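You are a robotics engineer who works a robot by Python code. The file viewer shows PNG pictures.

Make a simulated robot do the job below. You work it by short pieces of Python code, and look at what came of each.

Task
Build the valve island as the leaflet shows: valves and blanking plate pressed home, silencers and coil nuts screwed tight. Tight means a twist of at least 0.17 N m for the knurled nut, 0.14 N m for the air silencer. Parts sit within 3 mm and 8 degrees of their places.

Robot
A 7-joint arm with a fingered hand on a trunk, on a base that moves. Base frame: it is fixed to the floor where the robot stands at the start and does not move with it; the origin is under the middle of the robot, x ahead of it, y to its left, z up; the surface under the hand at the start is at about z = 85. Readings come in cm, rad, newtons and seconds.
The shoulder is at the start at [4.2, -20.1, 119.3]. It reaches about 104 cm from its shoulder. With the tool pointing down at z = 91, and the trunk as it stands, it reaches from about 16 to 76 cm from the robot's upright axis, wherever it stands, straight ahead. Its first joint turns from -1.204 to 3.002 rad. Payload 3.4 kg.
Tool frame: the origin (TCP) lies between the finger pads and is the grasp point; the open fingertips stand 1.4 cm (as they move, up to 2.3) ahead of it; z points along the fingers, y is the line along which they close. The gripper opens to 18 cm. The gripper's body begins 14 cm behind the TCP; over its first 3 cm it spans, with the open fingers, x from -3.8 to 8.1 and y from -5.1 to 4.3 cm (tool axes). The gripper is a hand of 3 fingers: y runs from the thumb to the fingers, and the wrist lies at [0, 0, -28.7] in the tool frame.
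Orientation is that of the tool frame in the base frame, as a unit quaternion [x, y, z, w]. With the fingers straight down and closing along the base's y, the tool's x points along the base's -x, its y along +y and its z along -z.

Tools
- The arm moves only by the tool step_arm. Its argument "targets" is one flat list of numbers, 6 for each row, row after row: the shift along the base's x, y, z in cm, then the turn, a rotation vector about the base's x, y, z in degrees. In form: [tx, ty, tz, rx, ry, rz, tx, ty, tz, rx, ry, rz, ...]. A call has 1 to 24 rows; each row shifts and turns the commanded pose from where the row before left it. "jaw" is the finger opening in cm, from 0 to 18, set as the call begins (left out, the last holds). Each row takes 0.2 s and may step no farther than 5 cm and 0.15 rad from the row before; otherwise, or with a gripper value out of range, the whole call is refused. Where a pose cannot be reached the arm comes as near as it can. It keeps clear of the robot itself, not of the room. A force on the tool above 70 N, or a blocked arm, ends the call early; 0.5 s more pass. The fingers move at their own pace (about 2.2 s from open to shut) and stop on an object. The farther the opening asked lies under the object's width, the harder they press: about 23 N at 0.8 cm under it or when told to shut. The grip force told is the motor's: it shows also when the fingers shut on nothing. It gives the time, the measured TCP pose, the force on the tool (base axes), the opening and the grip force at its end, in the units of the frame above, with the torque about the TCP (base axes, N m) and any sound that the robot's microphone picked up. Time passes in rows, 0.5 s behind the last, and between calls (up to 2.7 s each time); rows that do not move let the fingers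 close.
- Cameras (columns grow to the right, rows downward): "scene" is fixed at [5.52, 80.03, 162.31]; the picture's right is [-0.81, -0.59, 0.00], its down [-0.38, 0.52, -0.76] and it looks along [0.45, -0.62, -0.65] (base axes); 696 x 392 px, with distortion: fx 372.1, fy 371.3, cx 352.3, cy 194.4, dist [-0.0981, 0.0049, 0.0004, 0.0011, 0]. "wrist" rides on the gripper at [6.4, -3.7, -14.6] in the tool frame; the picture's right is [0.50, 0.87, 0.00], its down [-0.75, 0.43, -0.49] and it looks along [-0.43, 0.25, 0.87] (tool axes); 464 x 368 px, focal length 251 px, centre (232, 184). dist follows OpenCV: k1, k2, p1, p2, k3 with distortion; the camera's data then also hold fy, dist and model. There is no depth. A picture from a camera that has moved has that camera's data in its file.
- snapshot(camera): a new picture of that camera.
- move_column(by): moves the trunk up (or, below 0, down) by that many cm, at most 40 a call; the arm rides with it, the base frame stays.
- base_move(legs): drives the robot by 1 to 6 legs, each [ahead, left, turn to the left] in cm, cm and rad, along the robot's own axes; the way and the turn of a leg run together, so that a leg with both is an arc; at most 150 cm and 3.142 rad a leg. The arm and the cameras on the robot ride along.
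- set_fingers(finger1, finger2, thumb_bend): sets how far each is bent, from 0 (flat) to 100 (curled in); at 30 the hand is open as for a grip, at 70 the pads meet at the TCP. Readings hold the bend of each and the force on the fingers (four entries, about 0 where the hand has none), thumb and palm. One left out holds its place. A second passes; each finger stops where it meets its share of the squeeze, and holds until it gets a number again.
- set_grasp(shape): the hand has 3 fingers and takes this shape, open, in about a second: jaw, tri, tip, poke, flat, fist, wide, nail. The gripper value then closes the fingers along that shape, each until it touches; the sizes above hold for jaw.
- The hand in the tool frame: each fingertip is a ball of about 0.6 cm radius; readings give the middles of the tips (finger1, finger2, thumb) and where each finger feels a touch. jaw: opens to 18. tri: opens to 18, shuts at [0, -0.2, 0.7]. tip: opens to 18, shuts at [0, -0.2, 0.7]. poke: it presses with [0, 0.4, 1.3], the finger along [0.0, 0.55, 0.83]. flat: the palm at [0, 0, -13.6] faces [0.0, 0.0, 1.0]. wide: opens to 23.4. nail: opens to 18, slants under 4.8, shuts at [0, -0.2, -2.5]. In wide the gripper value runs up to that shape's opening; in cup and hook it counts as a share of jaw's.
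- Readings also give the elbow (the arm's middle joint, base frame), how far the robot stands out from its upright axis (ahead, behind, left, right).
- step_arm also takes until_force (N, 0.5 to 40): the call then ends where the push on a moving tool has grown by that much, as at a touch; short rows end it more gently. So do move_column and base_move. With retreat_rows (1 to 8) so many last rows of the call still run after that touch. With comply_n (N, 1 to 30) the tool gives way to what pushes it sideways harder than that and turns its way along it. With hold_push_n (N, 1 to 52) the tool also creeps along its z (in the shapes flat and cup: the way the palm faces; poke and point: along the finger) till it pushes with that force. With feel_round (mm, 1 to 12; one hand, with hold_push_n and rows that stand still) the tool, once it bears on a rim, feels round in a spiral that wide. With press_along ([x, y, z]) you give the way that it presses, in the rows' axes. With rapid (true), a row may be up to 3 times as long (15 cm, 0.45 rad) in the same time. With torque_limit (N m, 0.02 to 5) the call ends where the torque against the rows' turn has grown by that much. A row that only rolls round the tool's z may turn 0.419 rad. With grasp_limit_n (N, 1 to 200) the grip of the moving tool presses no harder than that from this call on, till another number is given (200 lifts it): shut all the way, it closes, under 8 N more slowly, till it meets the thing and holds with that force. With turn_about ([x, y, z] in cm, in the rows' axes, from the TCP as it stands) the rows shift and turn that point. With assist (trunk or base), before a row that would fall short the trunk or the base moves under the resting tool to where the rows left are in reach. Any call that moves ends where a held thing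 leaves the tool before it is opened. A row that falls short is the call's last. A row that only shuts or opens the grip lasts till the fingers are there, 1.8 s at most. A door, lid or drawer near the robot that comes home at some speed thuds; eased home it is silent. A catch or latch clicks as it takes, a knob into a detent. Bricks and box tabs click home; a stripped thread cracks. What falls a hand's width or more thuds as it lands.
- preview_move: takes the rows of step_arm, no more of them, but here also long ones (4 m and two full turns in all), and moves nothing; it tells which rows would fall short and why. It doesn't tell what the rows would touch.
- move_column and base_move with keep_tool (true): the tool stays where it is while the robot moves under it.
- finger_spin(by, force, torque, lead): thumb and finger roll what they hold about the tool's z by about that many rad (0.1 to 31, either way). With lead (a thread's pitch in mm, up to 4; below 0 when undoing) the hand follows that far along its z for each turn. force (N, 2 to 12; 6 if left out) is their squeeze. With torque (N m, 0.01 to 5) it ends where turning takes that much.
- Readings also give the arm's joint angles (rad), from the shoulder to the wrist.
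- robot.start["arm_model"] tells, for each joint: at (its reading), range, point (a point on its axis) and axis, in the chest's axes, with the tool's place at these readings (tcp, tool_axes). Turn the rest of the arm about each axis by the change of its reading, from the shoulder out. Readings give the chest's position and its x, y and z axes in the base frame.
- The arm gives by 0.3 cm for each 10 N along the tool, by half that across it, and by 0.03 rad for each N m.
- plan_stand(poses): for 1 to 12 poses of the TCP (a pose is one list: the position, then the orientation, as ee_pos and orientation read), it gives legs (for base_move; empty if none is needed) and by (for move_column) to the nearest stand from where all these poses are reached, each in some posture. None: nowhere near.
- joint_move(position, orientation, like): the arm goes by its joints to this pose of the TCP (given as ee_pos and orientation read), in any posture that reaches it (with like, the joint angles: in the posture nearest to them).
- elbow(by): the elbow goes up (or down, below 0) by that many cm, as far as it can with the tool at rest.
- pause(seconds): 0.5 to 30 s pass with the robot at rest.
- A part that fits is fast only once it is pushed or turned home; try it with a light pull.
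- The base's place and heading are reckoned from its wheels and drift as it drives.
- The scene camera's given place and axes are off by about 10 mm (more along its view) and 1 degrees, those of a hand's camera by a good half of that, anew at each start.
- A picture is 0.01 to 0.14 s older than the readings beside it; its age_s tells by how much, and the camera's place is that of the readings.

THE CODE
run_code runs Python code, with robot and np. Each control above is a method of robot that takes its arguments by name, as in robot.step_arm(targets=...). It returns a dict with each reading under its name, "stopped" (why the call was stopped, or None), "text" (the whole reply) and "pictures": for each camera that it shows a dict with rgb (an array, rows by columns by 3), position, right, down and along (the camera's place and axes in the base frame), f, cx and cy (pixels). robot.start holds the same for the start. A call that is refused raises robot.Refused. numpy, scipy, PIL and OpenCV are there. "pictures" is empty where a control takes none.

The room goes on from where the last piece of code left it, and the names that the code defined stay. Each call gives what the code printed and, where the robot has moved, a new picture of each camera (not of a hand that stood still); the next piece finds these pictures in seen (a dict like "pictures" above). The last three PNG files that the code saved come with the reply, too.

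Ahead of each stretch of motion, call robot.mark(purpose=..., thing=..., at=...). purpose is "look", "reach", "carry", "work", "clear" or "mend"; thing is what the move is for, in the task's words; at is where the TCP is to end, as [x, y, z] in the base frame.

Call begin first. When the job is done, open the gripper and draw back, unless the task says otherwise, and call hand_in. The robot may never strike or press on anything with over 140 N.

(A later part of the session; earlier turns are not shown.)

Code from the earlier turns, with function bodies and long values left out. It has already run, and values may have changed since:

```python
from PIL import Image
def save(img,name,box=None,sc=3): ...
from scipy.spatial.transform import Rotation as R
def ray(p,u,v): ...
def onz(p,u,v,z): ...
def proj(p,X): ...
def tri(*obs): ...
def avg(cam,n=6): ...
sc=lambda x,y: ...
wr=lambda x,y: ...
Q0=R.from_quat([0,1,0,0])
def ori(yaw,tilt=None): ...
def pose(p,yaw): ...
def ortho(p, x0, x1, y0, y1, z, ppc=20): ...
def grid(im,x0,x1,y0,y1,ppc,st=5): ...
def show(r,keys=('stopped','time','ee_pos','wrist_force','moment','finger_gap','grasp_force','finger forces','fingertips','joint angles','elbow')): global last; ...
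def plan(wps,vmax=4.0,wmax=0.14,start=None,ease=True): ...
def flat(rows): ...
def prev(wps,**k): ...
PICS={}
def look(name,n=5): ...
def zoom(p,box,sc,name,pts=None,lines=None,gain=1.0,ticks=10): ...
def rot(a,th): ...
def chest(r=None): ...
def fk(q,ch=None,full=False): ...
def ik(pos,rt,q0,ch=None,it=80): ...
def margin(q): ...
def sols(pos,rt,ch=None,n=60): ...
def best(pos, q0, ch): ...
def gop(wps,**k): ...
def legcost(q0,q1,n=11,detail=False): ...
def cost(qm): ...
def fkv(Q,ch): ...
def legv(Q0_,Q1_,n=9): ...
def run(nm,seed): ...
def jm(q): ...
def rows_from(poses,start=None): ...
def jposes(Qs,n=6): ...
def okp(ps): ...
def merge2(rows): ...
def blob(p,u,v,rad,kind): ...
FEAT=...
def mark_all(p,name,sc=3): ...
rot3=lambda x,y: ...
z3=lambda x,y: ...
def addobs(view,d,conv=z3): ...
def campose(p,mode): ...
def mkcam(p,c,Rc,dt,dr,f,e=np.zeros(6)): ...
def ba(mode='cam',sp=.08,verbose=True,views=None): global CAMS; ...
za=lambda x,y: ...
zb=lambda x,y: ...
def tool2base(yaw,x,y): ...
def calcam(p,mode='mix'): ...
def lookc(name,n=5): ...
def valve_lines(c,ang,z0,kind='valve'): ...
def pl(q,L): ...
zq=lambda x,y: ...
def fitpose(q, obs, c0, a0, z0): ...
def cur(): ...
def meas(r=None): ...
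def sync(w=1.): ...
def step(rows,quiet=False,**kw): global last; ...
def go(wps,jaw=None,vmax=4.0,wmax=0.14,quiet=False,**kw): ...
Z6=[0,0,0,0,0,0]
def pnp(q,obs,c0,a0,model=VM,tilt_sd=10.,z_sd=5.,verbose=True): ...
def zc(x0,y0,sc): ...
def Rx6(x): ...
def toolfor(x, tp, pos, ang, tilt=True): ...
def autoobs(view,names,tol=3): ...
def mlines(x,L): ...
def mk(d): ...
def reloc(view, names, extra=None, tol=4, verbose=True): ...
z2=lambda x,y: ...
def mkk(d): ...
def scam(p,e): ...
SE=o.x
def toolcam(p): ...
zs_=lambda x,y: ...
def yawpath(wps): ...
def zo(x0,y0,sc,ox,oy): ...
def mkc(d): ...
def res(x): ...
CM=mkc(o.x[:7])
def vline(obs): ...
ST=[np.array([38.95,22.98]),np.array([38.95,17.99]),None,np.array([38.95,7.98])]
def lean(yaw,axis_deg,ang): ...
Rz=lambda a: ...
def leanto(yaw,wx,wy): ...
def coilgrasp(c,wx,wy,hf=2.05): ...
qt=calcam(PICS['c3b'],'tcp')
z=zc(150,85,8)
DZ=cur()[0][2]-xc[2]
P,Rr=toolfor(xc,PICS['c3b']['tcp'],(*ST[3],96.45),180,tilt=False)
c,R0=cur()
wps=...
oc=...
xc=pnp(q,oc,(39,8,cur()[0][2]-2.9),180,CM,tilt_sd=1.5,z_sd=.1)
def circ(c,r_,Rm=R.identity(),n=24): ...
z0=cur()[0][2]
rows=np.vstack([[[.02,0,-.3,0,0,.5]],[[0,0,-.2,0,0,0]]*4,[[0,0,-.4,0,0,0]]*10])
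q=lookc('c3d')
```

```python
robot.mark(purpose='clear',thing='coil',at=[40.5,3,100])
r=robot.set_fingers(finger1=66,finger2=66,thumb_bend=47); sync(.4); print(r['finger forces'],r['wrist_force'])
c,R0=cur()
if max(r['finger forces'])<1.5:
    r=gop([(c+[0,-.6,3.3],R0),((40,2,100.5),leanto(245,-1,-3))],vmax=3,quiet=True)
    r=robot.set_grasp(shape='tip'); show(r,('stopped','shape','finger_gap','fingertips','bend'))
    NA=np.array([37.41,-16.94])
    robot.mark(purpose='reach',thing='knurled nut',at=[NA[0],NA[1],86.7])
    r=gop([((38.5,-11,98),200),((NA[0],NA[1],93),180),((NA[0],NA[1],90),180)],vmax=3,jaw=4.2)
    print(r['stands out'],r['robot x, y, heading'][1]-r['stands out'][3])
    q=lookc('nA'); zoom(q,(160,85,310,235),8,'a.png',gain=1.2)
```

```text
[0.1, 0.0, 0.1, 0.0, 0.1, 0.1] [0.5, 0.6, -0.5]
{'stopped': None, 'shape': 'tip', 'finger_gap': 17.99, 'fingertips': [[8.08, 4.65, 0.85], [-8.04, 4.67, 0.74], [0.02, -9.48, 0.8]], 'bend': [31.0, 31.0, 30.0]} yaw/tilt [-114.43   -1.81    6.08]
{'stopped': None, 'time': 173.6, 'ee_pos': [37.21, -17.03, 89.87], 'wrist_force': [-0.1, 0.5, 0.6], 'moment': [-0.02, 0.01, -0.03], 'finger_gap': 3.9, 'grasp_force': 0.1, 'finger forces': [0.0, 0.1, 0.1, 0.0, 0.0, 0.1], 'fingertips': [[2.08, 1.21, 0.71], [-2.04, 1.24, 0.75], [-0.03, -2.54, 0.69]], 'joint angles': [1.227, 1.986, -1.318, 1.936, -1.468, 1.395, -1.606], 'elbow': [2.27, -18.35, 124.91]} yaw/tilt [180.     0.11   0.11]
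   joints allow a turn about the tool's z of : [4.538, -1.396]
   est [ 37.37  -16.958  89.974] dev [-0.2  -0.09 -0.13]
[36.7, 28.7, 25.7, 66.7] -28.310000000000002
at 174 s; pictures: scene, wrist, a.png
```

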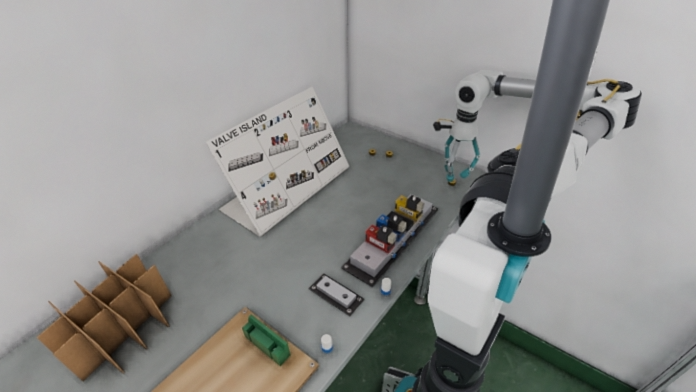

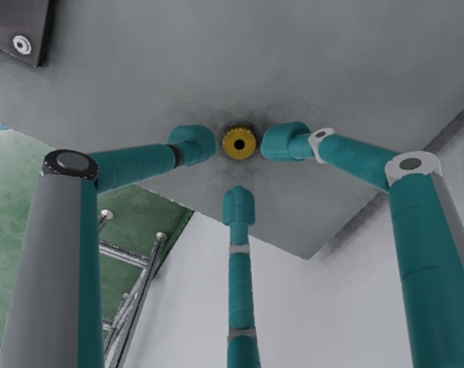

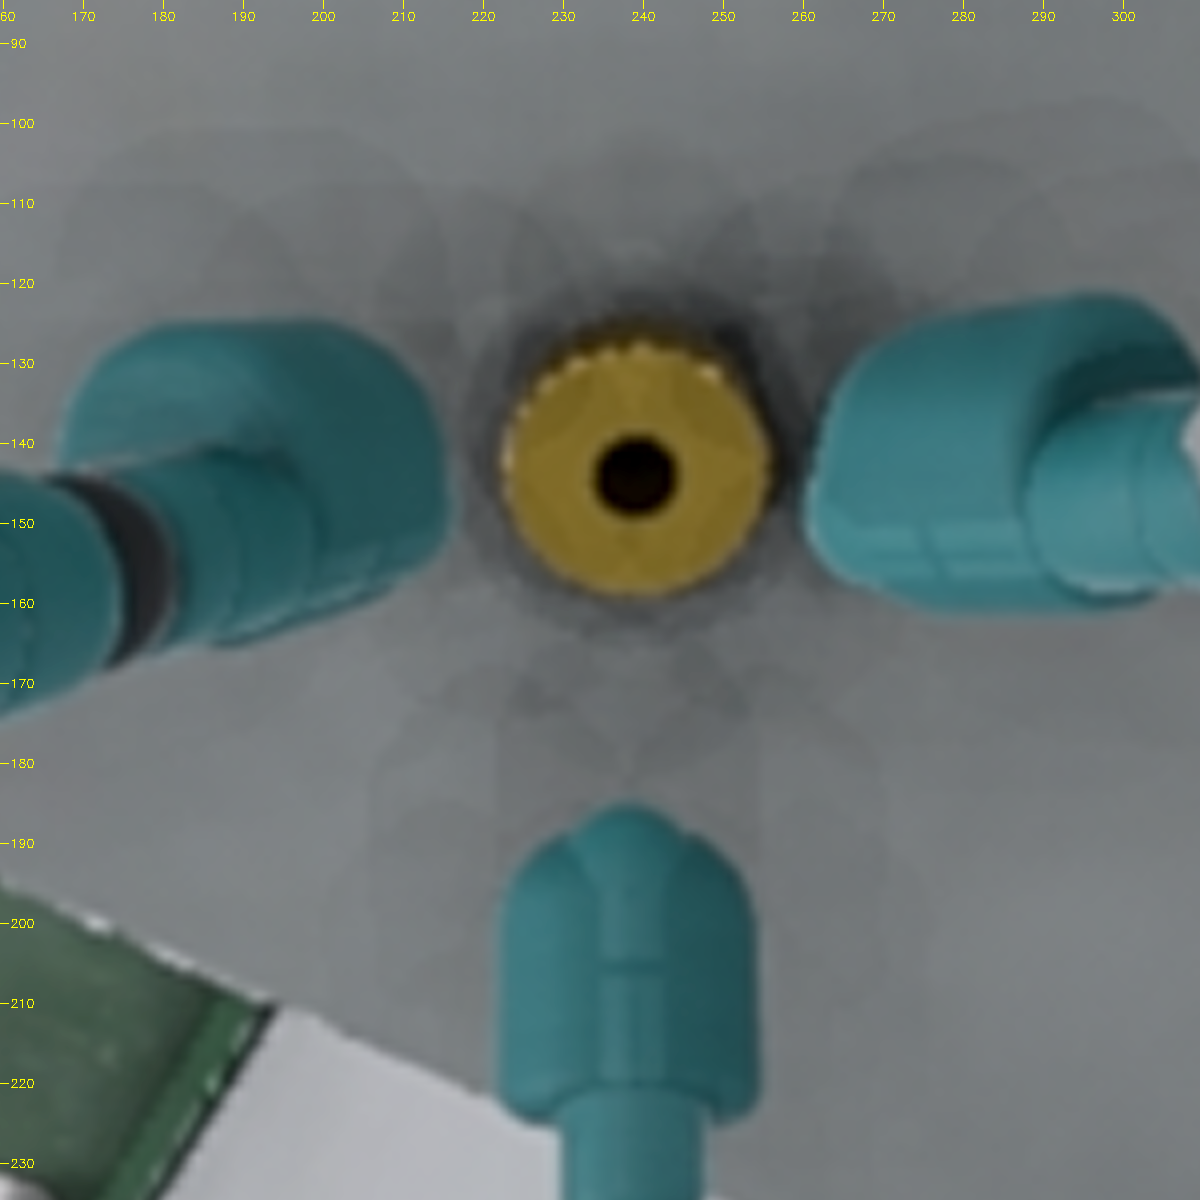

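```python
qt=calcam(PICS['nA'],'tcp'); z=zc(160,85,8)
N0=onz(qt,*z(636,475),86.5); print(N0,'dia',268/8/qt['f']*np.dot(N0-qt['position'],qt['along']),'hole',84/8/qt['f']*np.dot(N0-qt['position'],qt['along']))
print(tri((CAMS['nA'],*z(636,475)),(CAMS['c3c'],*z3(313,912)),(CAMS['c2c'],*z3(291,1000))))
rows=np.vstack([plan([((N0[0],N0[1],87.2),180)],vmax=.5,ease=False),[[0,0,-.12,0,0,0]]*8,[[0,0,.1,0,0,0]]])
r=step(rows,until_force=2.5,retreat_rows=1,grasp_limit_n=8)
```

```text
[ 37.573 -16.922  86.5  ] dia 2.535028527249795 hole 0.7945611801827716
(array([ 37.396, -17.018,  86.145]), [0.1, 0.06, 0.04])
{'stopped': None, 'time': 177.2, 'ee_pos': [37.51, -16.84, 86.53], 'wrist_force': [-0.4, -0.4, 0.3], 'moment': [0.0, -0.03, 0.02], 'finger_gap': 4.13, 'grasp_force': 0.0, 'finger forces': [0.0, 0.0, 0.1, 0.0, 0.0, 0.0], 'fingertips': [[2.37, 1.44, 0.85], [-2.31, 1.4, 0.78], [-0.02, -2.68, 0.68]], 'joint angles': [1.196, 1.958, -1.377, 1.927, -1.496, 1.307, -1.593], 'elbow': [3.01, -18.92, 124.81]} yaw/tilt [-179.89    0.11    0.11]
   joints allow a turn about the tool's z of : [4.538, -1.396]
   a touch in row 13; it went on from row 15 : 
   est [ 37.56  -16.906  86.378] dev [-0.063  0.082  0.19 ]
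at 177 s; pictures: scene, wrist
```

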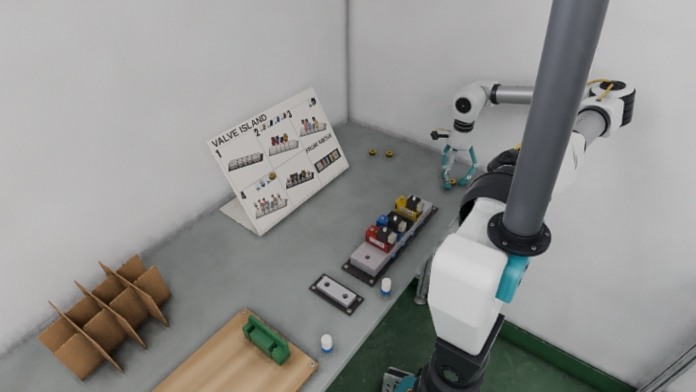

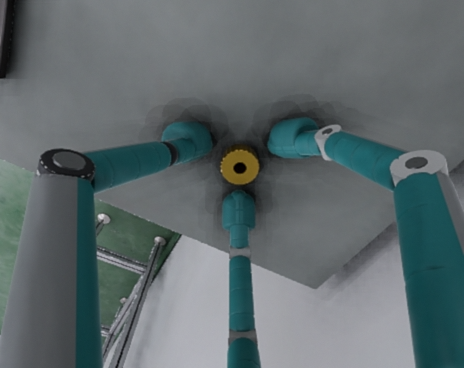

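```python
sync(1.); q=lookc('nA1')
r=step([Z6]*4,jaw=0)
q=lookc('nA2')
a=zoom(PICS['nA1'],(200,125,280,205),8,None,gain=1.3); b=zoom(q,(200,125,280,205),8,None,gain=1.3); Image.fromarray(np.hstack([a,b])).save('a.png')
```

```text
{'stopped': None, 'time': 179.0, 'ee_pos': [37.53, -16.84, 86.53], 'wrist_force': [0.0, 0.5, -0.3], 'moment': [-0.02, -0.01, 0.0], 'finger_gap': 2.24, 'grasp_force': 7.7, 'finger forces': [7.4, 7.8, 0.0, 0.1, 7.3, 0.0], 'fingertips': [[1.37, 0.75, 0.66], [-1.4, 0.81, 0.73], [-0.01, -1.59, 0.59]], 'joint angles': [1.196, 1.958, -1.377, 1.927, -1.496, 1.307, -1.593], 'elbow': [3.01, -18.92, 124.81]} yaw/tilt [-179.89    0.11    0.11]
   mean force : [-0.14, -0.11, 0.17]
   touch : [[1.13, 0.63, 0.69], [-0.96, 0.77, 0.64], [-0.09, -1.22, 0.61]]
   joints allow a turn about the tool's z of : [4.538, -1.396]
   est [ 37.514 -16.84   86.53 ] dev [0.02 0.   0.  ]
at 179 s; pictures: scene, wrist, a.png
```

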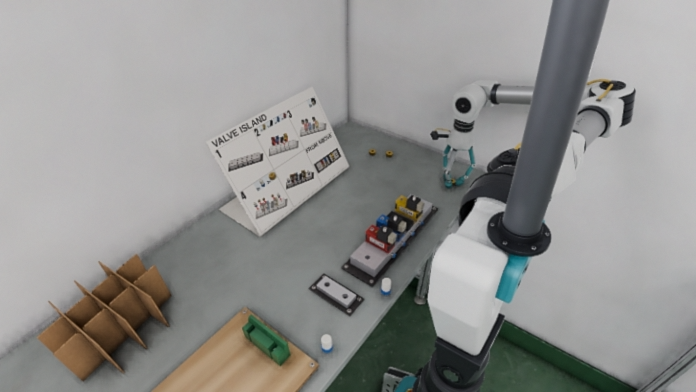

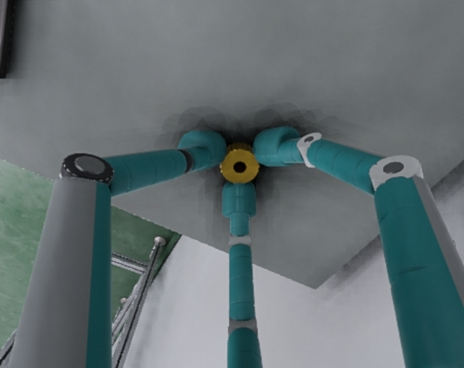

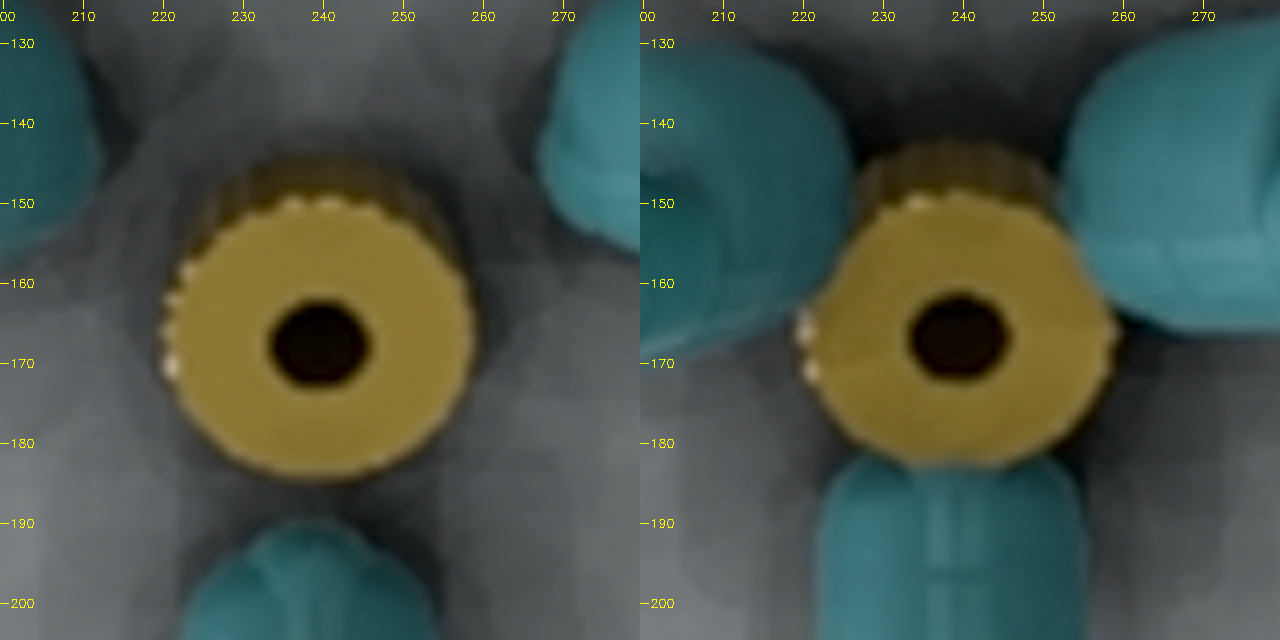

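```python
tq=toolcam(q); print('nut top in tool frame',[onz(tq,239.4,166.2,zz) for zz in (0,.15,.3)])
ST[3]=np.array([38.93,8.03])
robot.mark(purpose='carry',thing='knurled nut',at=[ST[3][0],ST[3][1],97.0])
c,R0=cur()
r=gop([(c+[0,0,1.6],None),((37.8,-11,94),172),((38.7,2,99),155),((ST[3][0],ST[3][1]-.6,98.5),150),((ST[3][0],ST[3][1],97.6),150)],vmax=2.8)
q=lookc('nA3'); zoom(q,(0,0,464,368),3,'a.png',ticks=20,pts=proj(q,[FEAT[k][0] for k in FEAT if k[:2] in('ho','m_','sm','cL','cR','R_','K_','B_','Y_')]))
zoom(q,(190,105,290,205),10,'b.png',gain=1.6)
```

```text
nut top in tool frame [array([ 0.076, -0.012,  0.   ]), array([0.016, 0.03 , 0.15 ]), array([-0.044,  0.072,  0.3  ])]
{'stopped': None, 'time': 182.2, 'ee_pos': [39.04, 7.97, 97.76], 'wrist_force': [-0.6, 0.4, 0.0], 'moment': [0.03, -0.01, 0.01], 'finger_gap': 2.13, 'grasp_force': 7.9, 'finger forces': [6.6, 7.2, 0.0, 0.1, 6.8, 0.0], 'fingertips': [[1.37, 0.75, 0.66], [-1.48, 0.7, 0.74], [-0.02, -1.74, 0.75]], 'joint angles': [1.196, 1.491, -0.852, 2.356, -1.403, 1.791, -0.178], 'elbow': [19.24, -20.16, 118.69]} yaw/tilt [150.34   0.22   0.06]
   touch : [[1.17, 0.6, 0.65], [-0.93, 0.6, 0.72], [-0.12, -1.3, 0.69]]
   joints allow a turn about the tool's z of : [3.142, -2.793]
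   est [38.952  8.018 97.632] dev [ 0.11 -0.06  0.16]
at 182 s; pictures: scene, wrist, a.png, b.png
```

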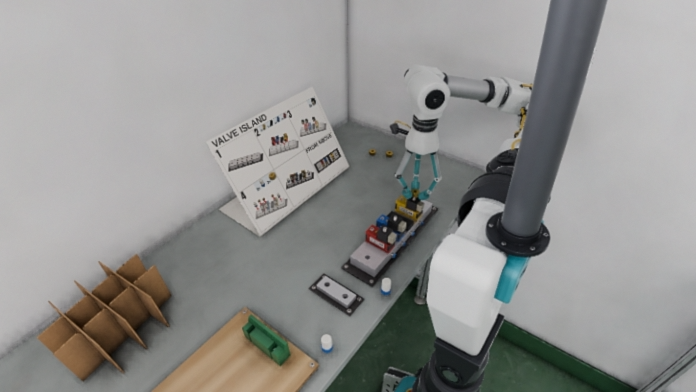

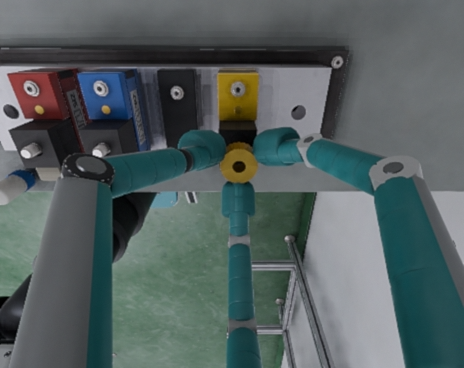

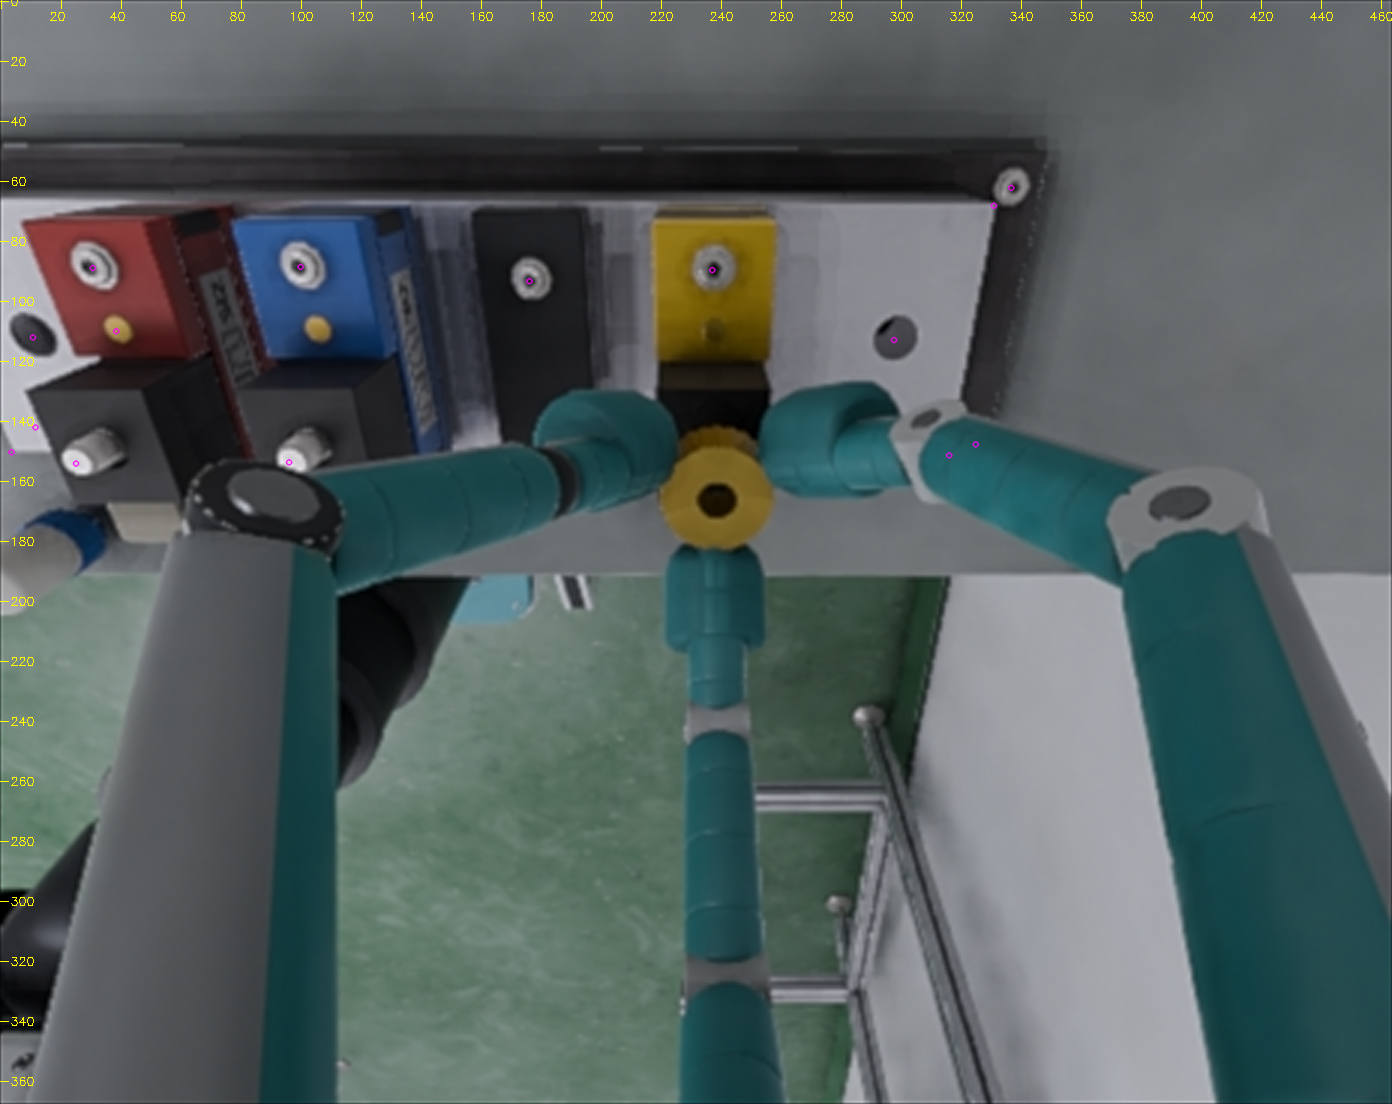

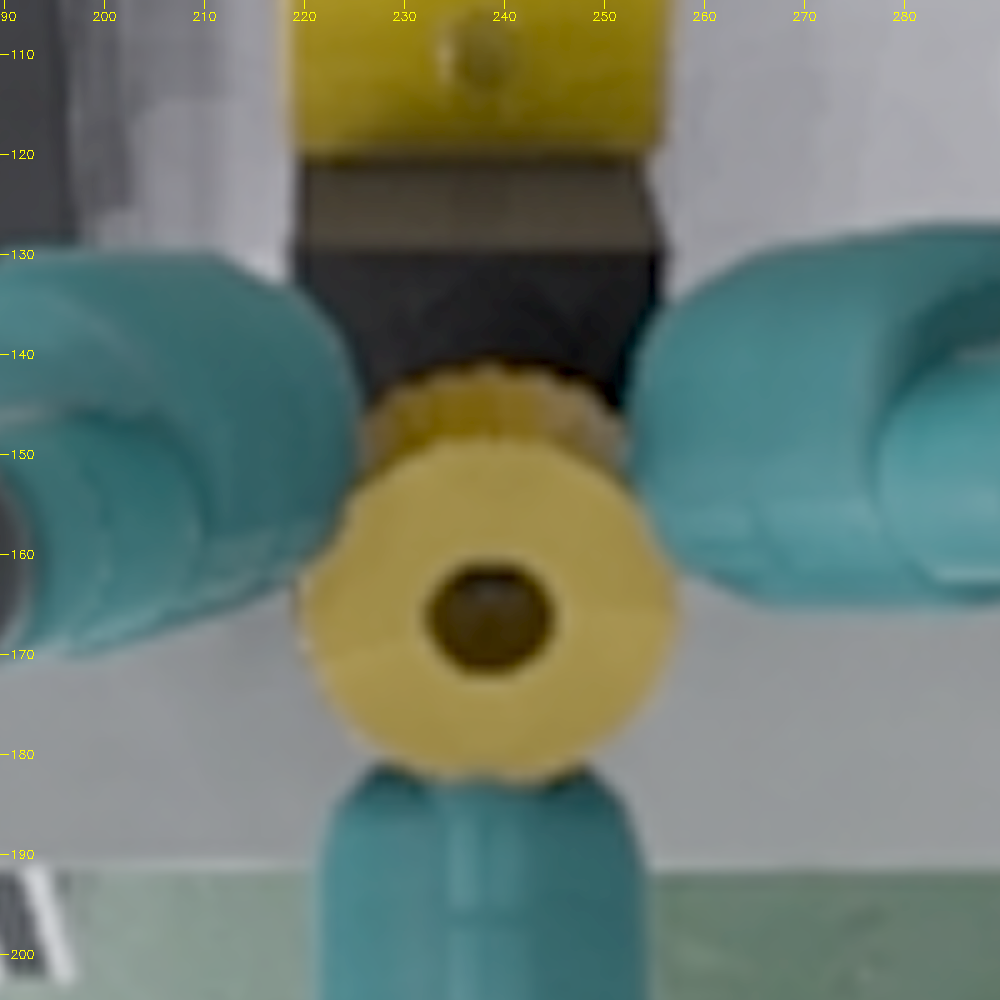

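```python
def held_point(q,u,v,ztool):
    tq=toolcam(q); X=onz(tq,u,v,ztool); d=np.linalg.norm(X-tq['position']); o,dr=ray(q,u,v); return o+dr*d
q=reloc('nA3',['holeR','m_s3','K_btn','B_btn','R_btn','Y_btn','R_led'],extra={'cRB':z3(995,203),'R_stem':z3(77,463),'B_stem':z3(291,460)})
z=zc(190,105,10); N=held_point(q,*z(490,619),.17); print(N,cur()[0])
d=ST[3]-N[:2]; print(d)
rows=np.vstack([[[d[0],d[1],-.3,0,0,0]],[[0,0,-.12,0,0,0]]*12])
r=step(rows,until_force=2.5)
print('nut bottom',N[2]-1.13+meas()[0][2]-PICS['nA3']['tcp'][0][2])
q=lookc('nA4'); zoom(q,(190,105,290,205),10,'b.png',gain=1.6)
```

```text
reloc [-0.043  0.056  0.02 ] [-0.042  0.013 -0.022] {'holeR': [-0.1, 0.1], 'm_s3': [0.2, -0.3], 'K_btn': [-0.1, 0.2], 'B_btn': [-0.0, -0.2], 'R_btn': [0.0, 0.1], 'Y_btn': [0.2, 0.3], 'R_led': [0.0, 0.4], 'cRB': [-0.1, 0.1], 'R_stem': [0.1, -0.6], 'B_stem': [-0.2, -0.0]}
[38.834  8.032 97.489] [38.952  8.018 97.632]
[ 0.096 -0.002]
{'stopped': "stopped in row 11: the force on the tool changed by as much as was asked; the commanded pose now lies on the row's line, as far along as the tool got", 'time': 184.9, 'ee_pos': [38.9, 7.9, 96.59], 'wrist_force': [-2.0, 1.0, -0.5], 'moment': [-0.01, 0.02, 0.03], 'finger_gap': 2.16, 'grasp_force': 8.1, 'finger forces': [6.4, 7.7, 0.0, 0.0, 7.4, 0.1], 'fingertips': [[1.37, 0.75, 0.66], [-1.48, 0.7, 0.74], [-0.02, -1.74, 0.75]], 'joint angles': [1.169, 1.504, -0.867, 2.36, -1.429, 1.756, -0.192], 'elbow': [18.87, -20.12, 118.81]} yaw/tilt [150.34   0.33   0.09]
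   touch : [[1.06, 0.47, 0.76], [-1.09, 0.62, 0.69], [-0.07, -1.28, 0.64]]
   joints allow a turn about the tool's z of : [3.142, -2.793]
   stopped in row 11 : the force on the tool changed by as much as was asked; the commanded pose now lies on the row's line, as far along as the tool got
   est [38.9   7.9  96.59] dev [-0.148 -0.116  0.698]
nut bottom 95.3168906010063
at 185 s; pictures: scene, wrist, b.png
```

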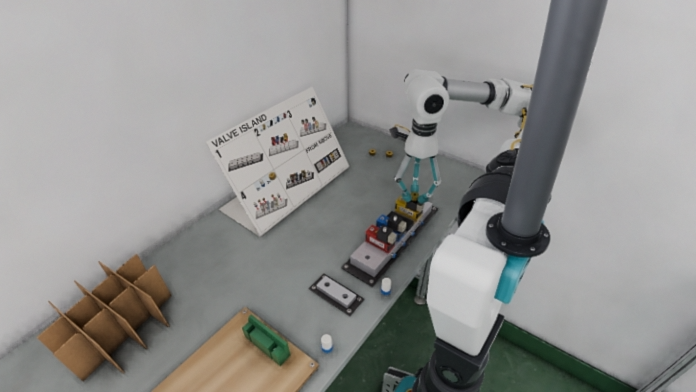

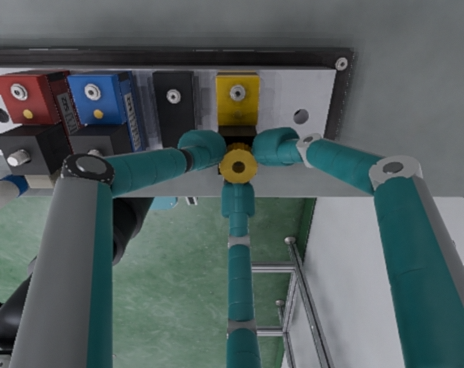

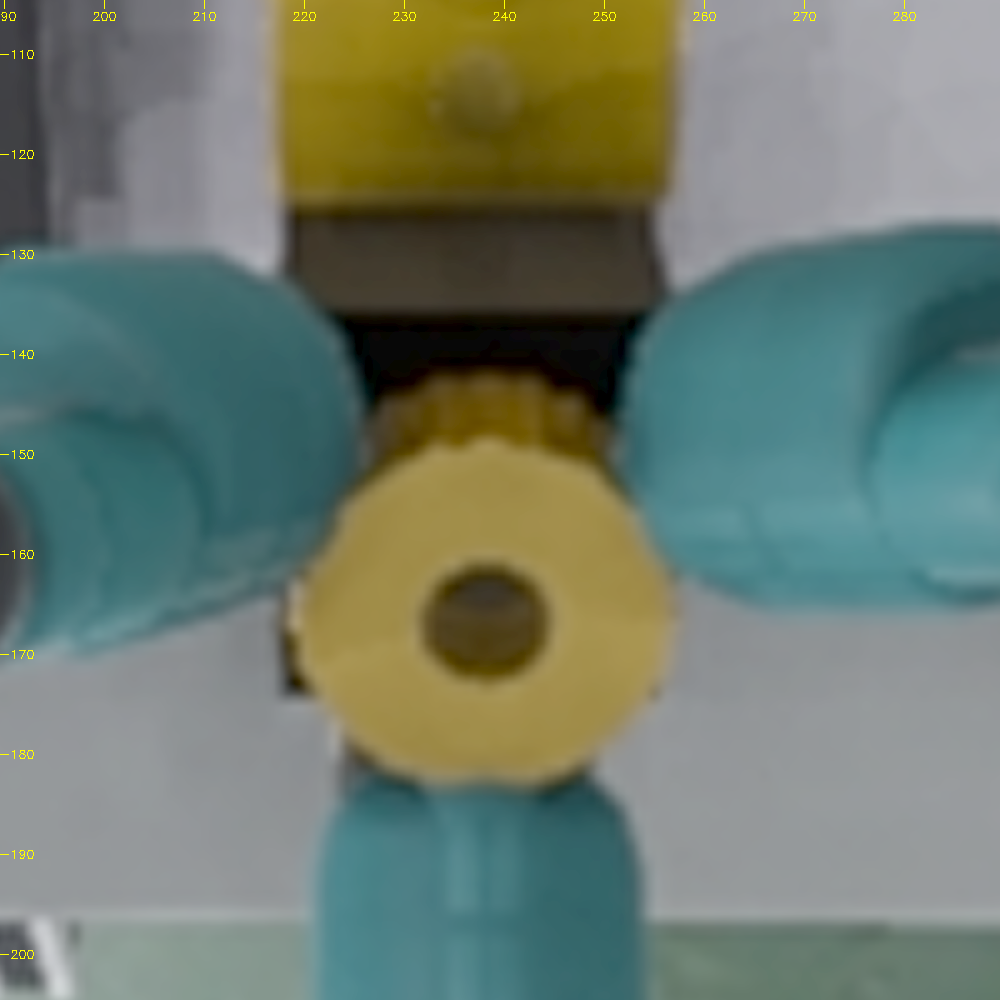

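```python
robot.mark(purpose='work',thing='knurled nut',at=[38.9,7.95,96.0])
r=step([[-.04,.02,-.12,0,0,0]],quiet=True); print(r['wrist_force'],r['ee_pos'])
r=robot.finger_spin(by=6.3,force=7,torque=0.22,lead=1.5); last=r; print(r['text']); sync(1.)
q=lookc('nA5'); zoom(q,(190,105,290,205),10,'b.png',gain=1.6)
```

```text
[-2.1, -0.6, 2.9] [38.91, 7.94, 96.54]
time: 212.9
ee_pos: [38.8, 7.85, 96.3]
orientation: [0.964, -0.267, -0.006, -0.002]
wrist_force: [1.0, -0.3, 0.0]
mean force: [-0.25, -0.31, -0.44]
moment: [0.03, 0.02, -0.01]
finger_gap: 3.07
grasp_force: 0.2
shape: tip
bend: [63.0, 63.0, 63.0]
finger forces: [0.0, 0.0, 0.0, 0.0, 0.0, 0.1]
fingertips: [[1.84, 1.07, 0.84], [-1.91, 1.15, 0.81], [-0.03, -2.25, 0.7]]
joint angles: [0.894, 1.477, -0.586, 2.354, -1.44, 1.789, -0.169]
elbow: [19.16, -19.96, 117.52]
trunk travel left (down, up): [-29.8, 24.4]
robot x, y, heading: [9.29, 38.39, 0.001]
stands out: [40.5, 28.6, 25.7, 66.5]
chest position: [11.45, 37.4, 119.22]
chest axes: [[0.9972, 0.0028, -0.0752], [-0.0024, 1.0, 0.0056], [0.0752, -0.0054, 0.9972]]
fingers rolled: 6.301
strokes: 4
at 213 s; pictures: scene, wrist, b.png
```

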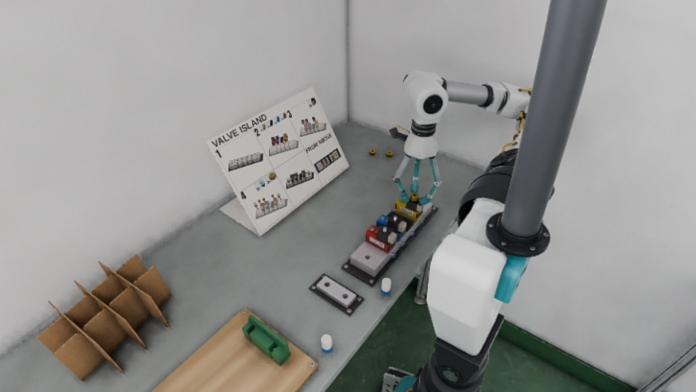

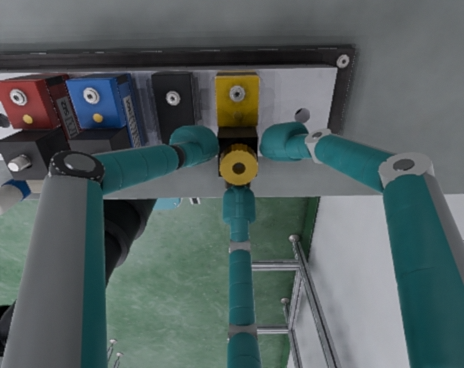

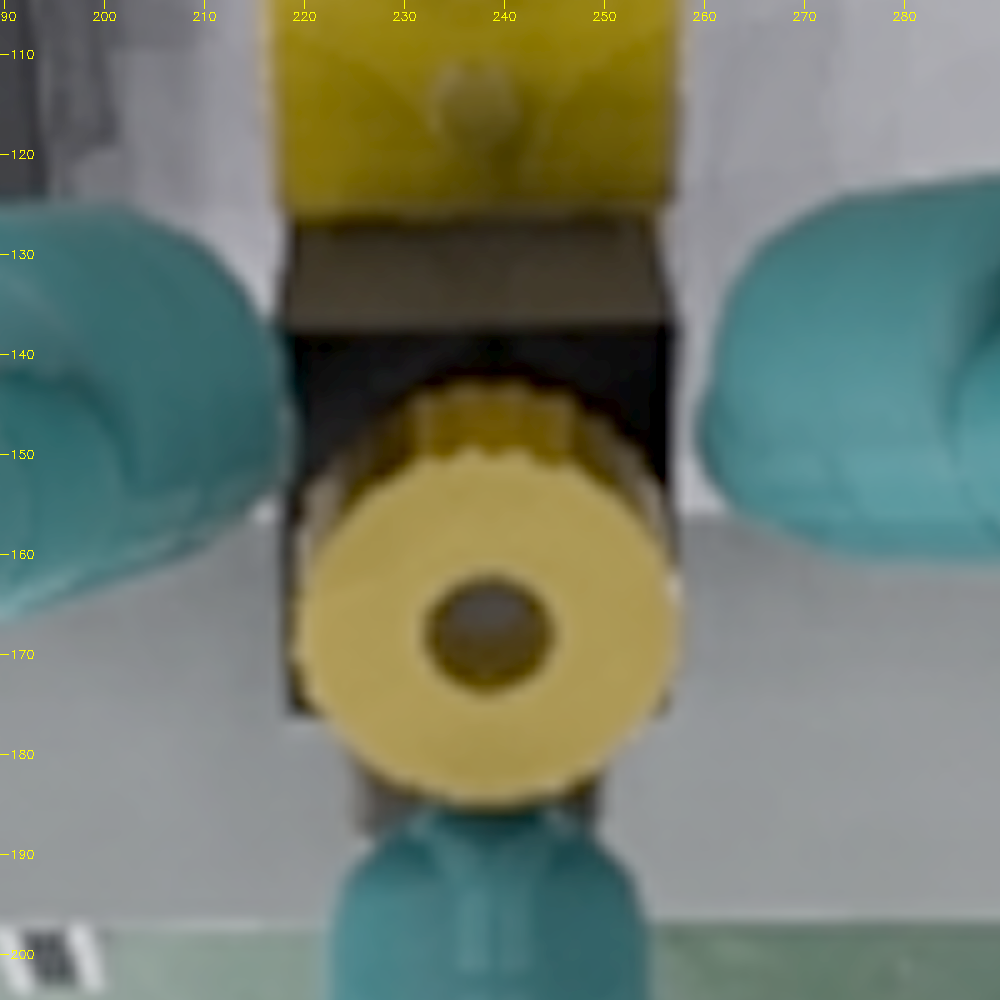

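```python
print(meas())
robot.mark(purpose="work", thing="knurled nut", at=[38.8,7.85,96.0])
r=robot.finger_spin(by=28, force=7, torque=0.22, lead=1.5)
show(r); sync(1.)
print(r['text'])
```

```text
(array([38.8 ,  7.85, 96.3 ]), Rotation.from_matrix(array([[ 0.857, -0.514, -0.01 ],
                            [-0.514, -0.858,  0.007],
                            [-0.013, -0.001, -1.   ]])))
{'stopped': None, 'time': 276.0, 'ee_pos': [38.94, 7.96, 96.1], 'wrist_force': [0.3, 0.2, -0.3], 'moment': [-0.01, -0.01, -0.01], 'finger_gap': 3.06, 'grasp_force': 0.1, 'finger forces': [0.0, 0.1, 0.1, 0.1, 0.0, 0.0], 'fingertips': [[1.89, 1.09, 0.7], [-1.93, 1.07, 0.68], [-0.03, -2.25, 0.7]], 'joint angles': [0.684, 1.471, -0.374, 2.363, -1.454, 1.785, 2.623], 'elbow': [18.88, -20.19, 116.78]} yaw/tilt [-11.36  -0.09   0.91]
   mean force : [0.02, -0.16, -0.03]
   fingers rolled : 18.5
   strokes : 7
time: 276.0
ee_pos: [38.94, 7.96, 96.1]
orientation: [0.099, 0.995, 0.008, 0.0]
wrist_force: [0.3, 0.2, -0.3]
mean force: [0.02, -0.16, -0.03]
moment: [-0.01, -0.01, -0.01]
finger_gap: 3.06
grasp_force: 0.1
shape: tip
bend: [63.0, 63.0, 63.0]
finger forces: [0.0, 0.1, 0.1, 0.1, 0.0, 0.0]
fingertips: [[1.89, 1.09, 0.7], [-1.93, 1.07, 0.68], [-0.03, -2.25, 0.7]]
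joint angles: [0.684, 1.471, -0.374, 2.363, -1.454, 1.785, 2.623]
elbow: [18.88, -20.19, 116.78]
trunk travel left (down, up): [-29.8, 24.4]
robot x, y, heading: [9.29, 38.39, 0.001]
stands out: [40.2, 28.6, 25.7, 66.6]
chest position: [11.44, 37.4, 119.22]
chest axes: [[0.9972, 0.0028, -0.0752], [-0.0024, 1.0, 0.0055], [0.0752, -0.0053, 0.9972]]
fingers rolled: 18.5
strokes: 7
at 276 s; pictures: scene, wrist
```

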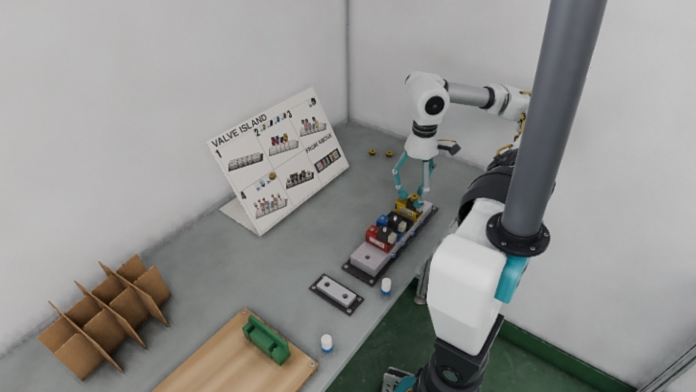

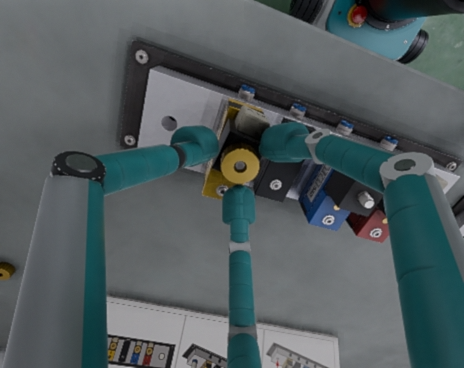

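```python
q=lookc('nA9')
zoom(q,(190,80,330,220),6,'a.png')
print(r.keys())
```

```text
dict_keys(['stopped', 'text', 'time', 'ee_pos', 'orientation', 'wrist_force', 'mean force', 'moment', 'finger_gap', 'grasp_force', 'shape', 'bend', 'finger forces', 'fingertips', 'joint angles', 'elbow', 'trunk travel left (down, up)', 'robot x, y, heading', 'stands out', 'chest position', 'chest axes', 'fingers rolled', 'strokes', 'pictures'])
at 276 s; pictures: a.png
```

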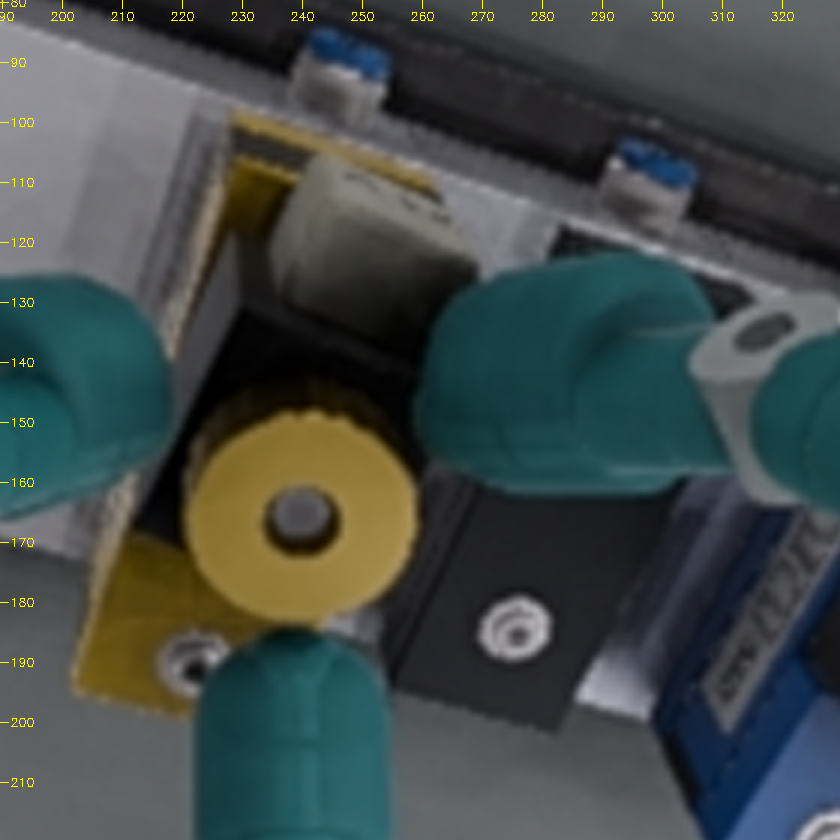

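```python
robot.mark(purpose="work", thing="knurled nut", at=[38.9,7.95,95.9])
r=robot.finger_spin(by=16, force=7, torque=0.22, lead=1.5)
show(r); sync(1.)
print(r['text'])
```

```text
{'stopped': 'the grip shut on nothing', 'time': 305.9, 'ee_pos': [38.94, 7.88, 95.97], 'wrist_force': [0.5, 1.0, 0.2], 'moment': [-0.08, -0.02, -0.01], 'finger_gap': 2.4, 'grasp_force': 7.1, 'finger forces': [7.3, 5.7, 0.0, 0.0, 7.0, 0.0], 'fingertips': [[1.65, 0.93, 0.84], [-1.58, 0.74, 0.68], [0.01, -1.7, 0.76]], 'joint angles': [0.604, 1.449, -0.284, 2.363, -1.461, 1.817, -0.52], 'elbow': [18.96, -19.87, 115.79]} yaw/tilt [168.86   0.15   0.82]
   mean force : [0.77, 0.75, -0.34]
   touch : [[1.65, 1.32, 1.5], [-1.36, 1.17, 1.5], [-0.02, -1.31, 0.73]]
   fingers rolled : 3.142
   strokes : 2
time: 305.9
ee_pos: [38.94, 7.88, 95.97]
orientation: [0.995, -0.097, -0.002, -0.007]
wrist_force: [0.5, 1.0, 0.2]
mean force: [0.77, 0.75, -0.34]
moment: [-0.08, -0.02, -0.01]
finger_gap: 2.4
grasp_force: 7.1
shape: tip
bend: [64.0, 65.0, 65.0]
finger forces: [7.3, 5.7, 0.0, 0.0, 7.0, 0.0]
fingertips: [[1.65, 0.93, 0.84], [-1.58, 0.74, 0.68], [0.01, -1.7, 0.76]]
touch: [[1.65, 1.32, 1.5], [-1.36, 1.17, 1.5], [-0.02, -1.31, 0.73]]
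joint angles: [0.604, 1.449, -0.284, 2.363, -1.461, 1.817, -0.52]
elbow: [18.96, -19.87, 115.79]
trunk travel left (down, up): [-29.8, 24.4]
robot x, y, heading: [9.29, 38.39, 0.001]
stands out: [40.2, 28.6, 25.7, 66.6]
chest position: [11.46, 37.42, 119.22]
chest axes: [[0.9972, 0.0028, -0.0753], [-0.0024, 1.0, 0.0053], [0.0753, -0.0051, 0.9971]]
fingers rolled: 3.142
strokes: 2
stopped: the grip shut on nothing
at 306 s; pictures: scene, wrist
```

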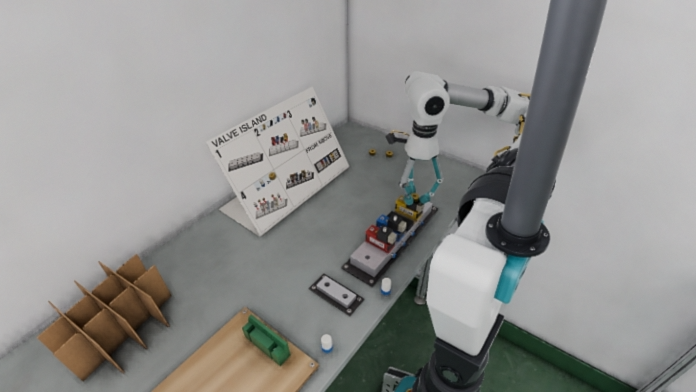

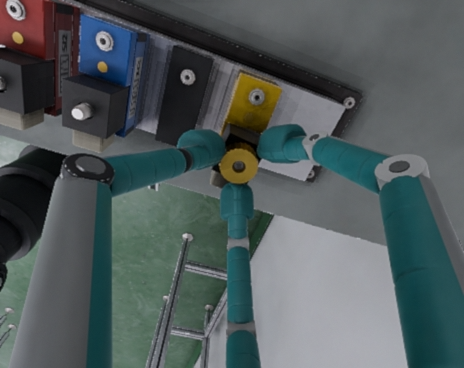

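```python
q=lookc('nA10')
zoom(q,(180,80,320,220),6,'a.png')
s=avg('scene',4)
zoom(scam(s,SE),(370,170,450,250),10,'b.png')
```

```text
at 313 s; pictures: a.png, b.png
```

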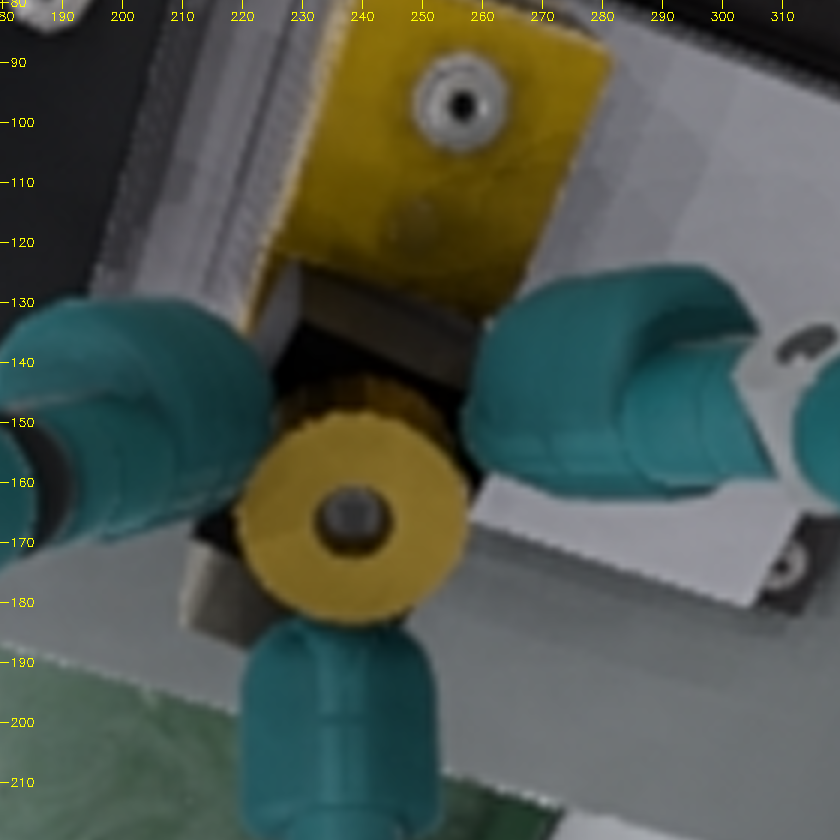

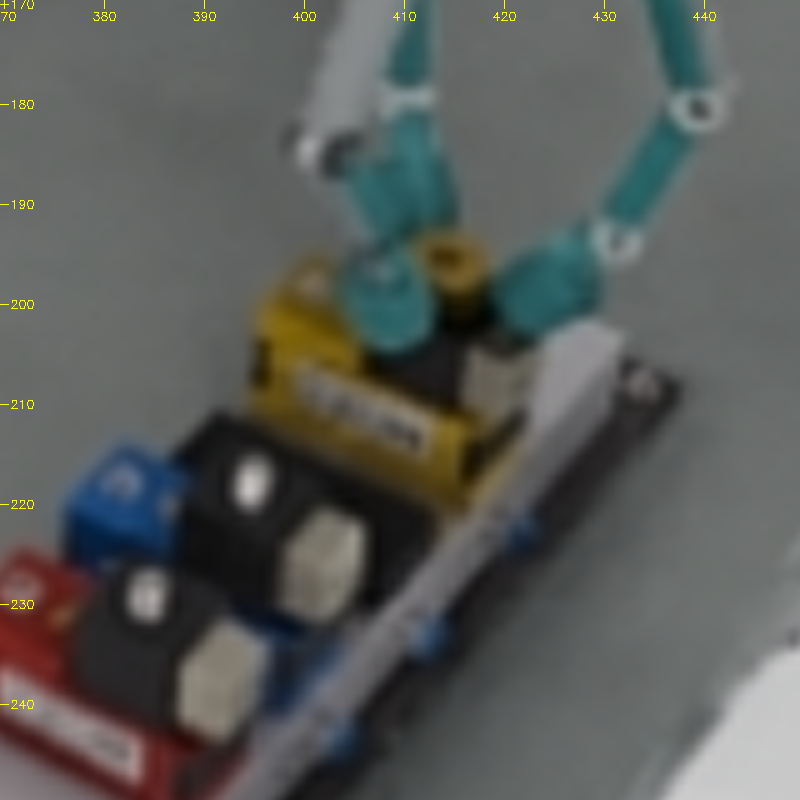

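```python
robot.mark(purpose="work", thing="knurled nut", at=[38.92,7.92,96.25])
r=step([[0,0.03,0.28,0,0,0],Z6],jaw=3.2)
r=robot.finger_spin(by=9, force=7, torque=0.22, lead=0.3)
show(r); sync(1.)
print(r['text'])
```

```text
{'stopped': None, 'time': 314.2, 'ee_pos': [38.9, 7.82, 96.25], 'wrist_force': [-0.4, -0.7, 0.3], 'moment': [0.0, 0.02, 0.01], 'finger_gap': 3.18, 'grasp_force': 0.2, 'finger forces': [0.1, 0.1, 0.0, 0.0, 0.0, 0.0], 'fingertips': [[1.85, 1.15, 0.8], [-2.0, 1.1, 0.8], [0.05, -2.38, 0.64]], 'joint angles': [0.613, 1.443, -0.283, 2.361, -1.456, 1.827, -0.517], 'elbow': [18.81, -20.02, 115.79]} yaw/tilt [168.86   0.15   0.82]
   joints allow a turn about the tool's z of : [3.491, -2.443]
   est [38.932  7.892 96.25 ] dev [-0.04 -0.09  0.  ]
{'stopped': 'the twist at the wrist rose to the torque asked for', 'time': 359.0, 'ee_pos': [38.27, 7.57, 96.44], 'wrist_force': [-3.7, -2.9, 5.9], 'moment': [-0.21, 0.12, -0.11], 'finger_gap': 3.07, 'grasp_force': 0.2, 'finger forces': [10.1, 0.1, 0.0, 0.0, 0.0, 0.0], 'fingertips': [[2.27, 1.28, 0.82], [-1.93, 0.95, 0.8], [0.05, -2.06, 0.63]], 'joint angles': [0.6, 1.454, -0.269, 2.365, -1.443, 1.827, 0.494], 'elbow': [18.81, -19.9, 116.12]} yaw/tilt [110.87   0.47   0.74]
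   mean force : [-2.7, -0.74, 3.84]
   touch : [[2.32, 1.3, 1.54], None, None]
   heard : pop
   fingers rolled : 3.979
   strokes : 6
time: 359.0
ee_pos: [38.27, 7.57, 96.44]
orientation: [0.823, -0.567, -0.007, -0.003]
wrist_force: [-3.7, -2.9, 5.9]
mean force: [-2.7, -0.74, 3.84]
moment: [-0.21, 0.12, -0.11]
finger_gap: 3.07
grasp_force: 0.2
shape: tip
bend: [61.0, 63.0, 63.0]
finger forces: [10.1, 0.1, 0.0, 0.0, 0.0, 0.0]
fingertips: [[2.27, 1.28, 0.82], [-1.93, 0.95, 0.8], [0.05, -2.06, 0.63]]
touch: [[2.32, 1.3, 1.54], -, -]
joint angles: [0.6, 1.454, -0.269, 2.365, -1.443, 1.827, 0.494]
elbow: [18.81, -19.9, 116.12]
trunk travel left (down, up): [-29.8, 24.4]
robot x, y, heading: [9.29, 38.39, 0.001]
stands out: [39.9, 28.7, 25.7, 66.7]
chest position: [11.46, 37.4, 119.22]
chest axes: [[0.9973, 0.0027, -0.074], [-0.0023, 1.0, 0.0058], [0.0741, -0.0056, 0.9972]]
heard: pop
fingers rolled: 3.979
strokes: 6
stopped: the twist at the wrist rose to the torque asked for
at 359 s; pictures: scene, wrist
```

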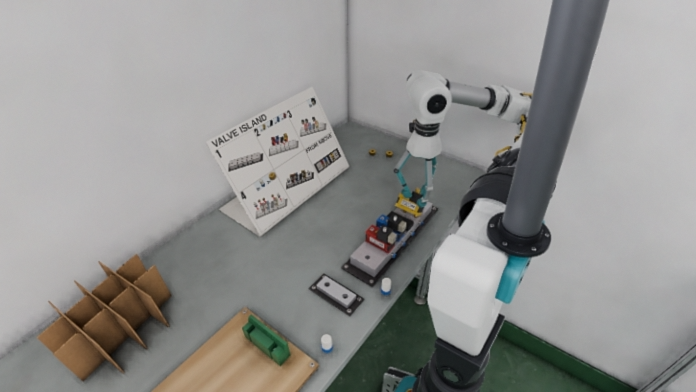

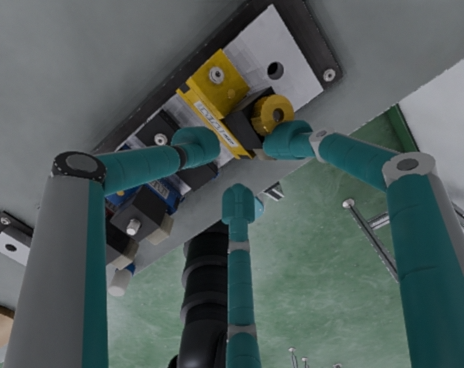

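```python
q=lookc('nA11')
zoom(q,(150,20,350,220),4.5,'a.png')
s=avg('scene',4)
zoom(scam(s,SE),(365,165,455,255),10,'b.png')
print(meas(), last['wrist_force'])
```

```text
(array([38.27,  7.57, 96.44]), Rotation.from_matrix(array([[ 0.356, -0.934, -0.008],
                            [-0.934, -0.356,  0.013],
                            [-0.015,  0.003, -1.   ]]))) [-3.7, -2.9, 5.9]
at 359 s; pictures: a.png, b.png
```

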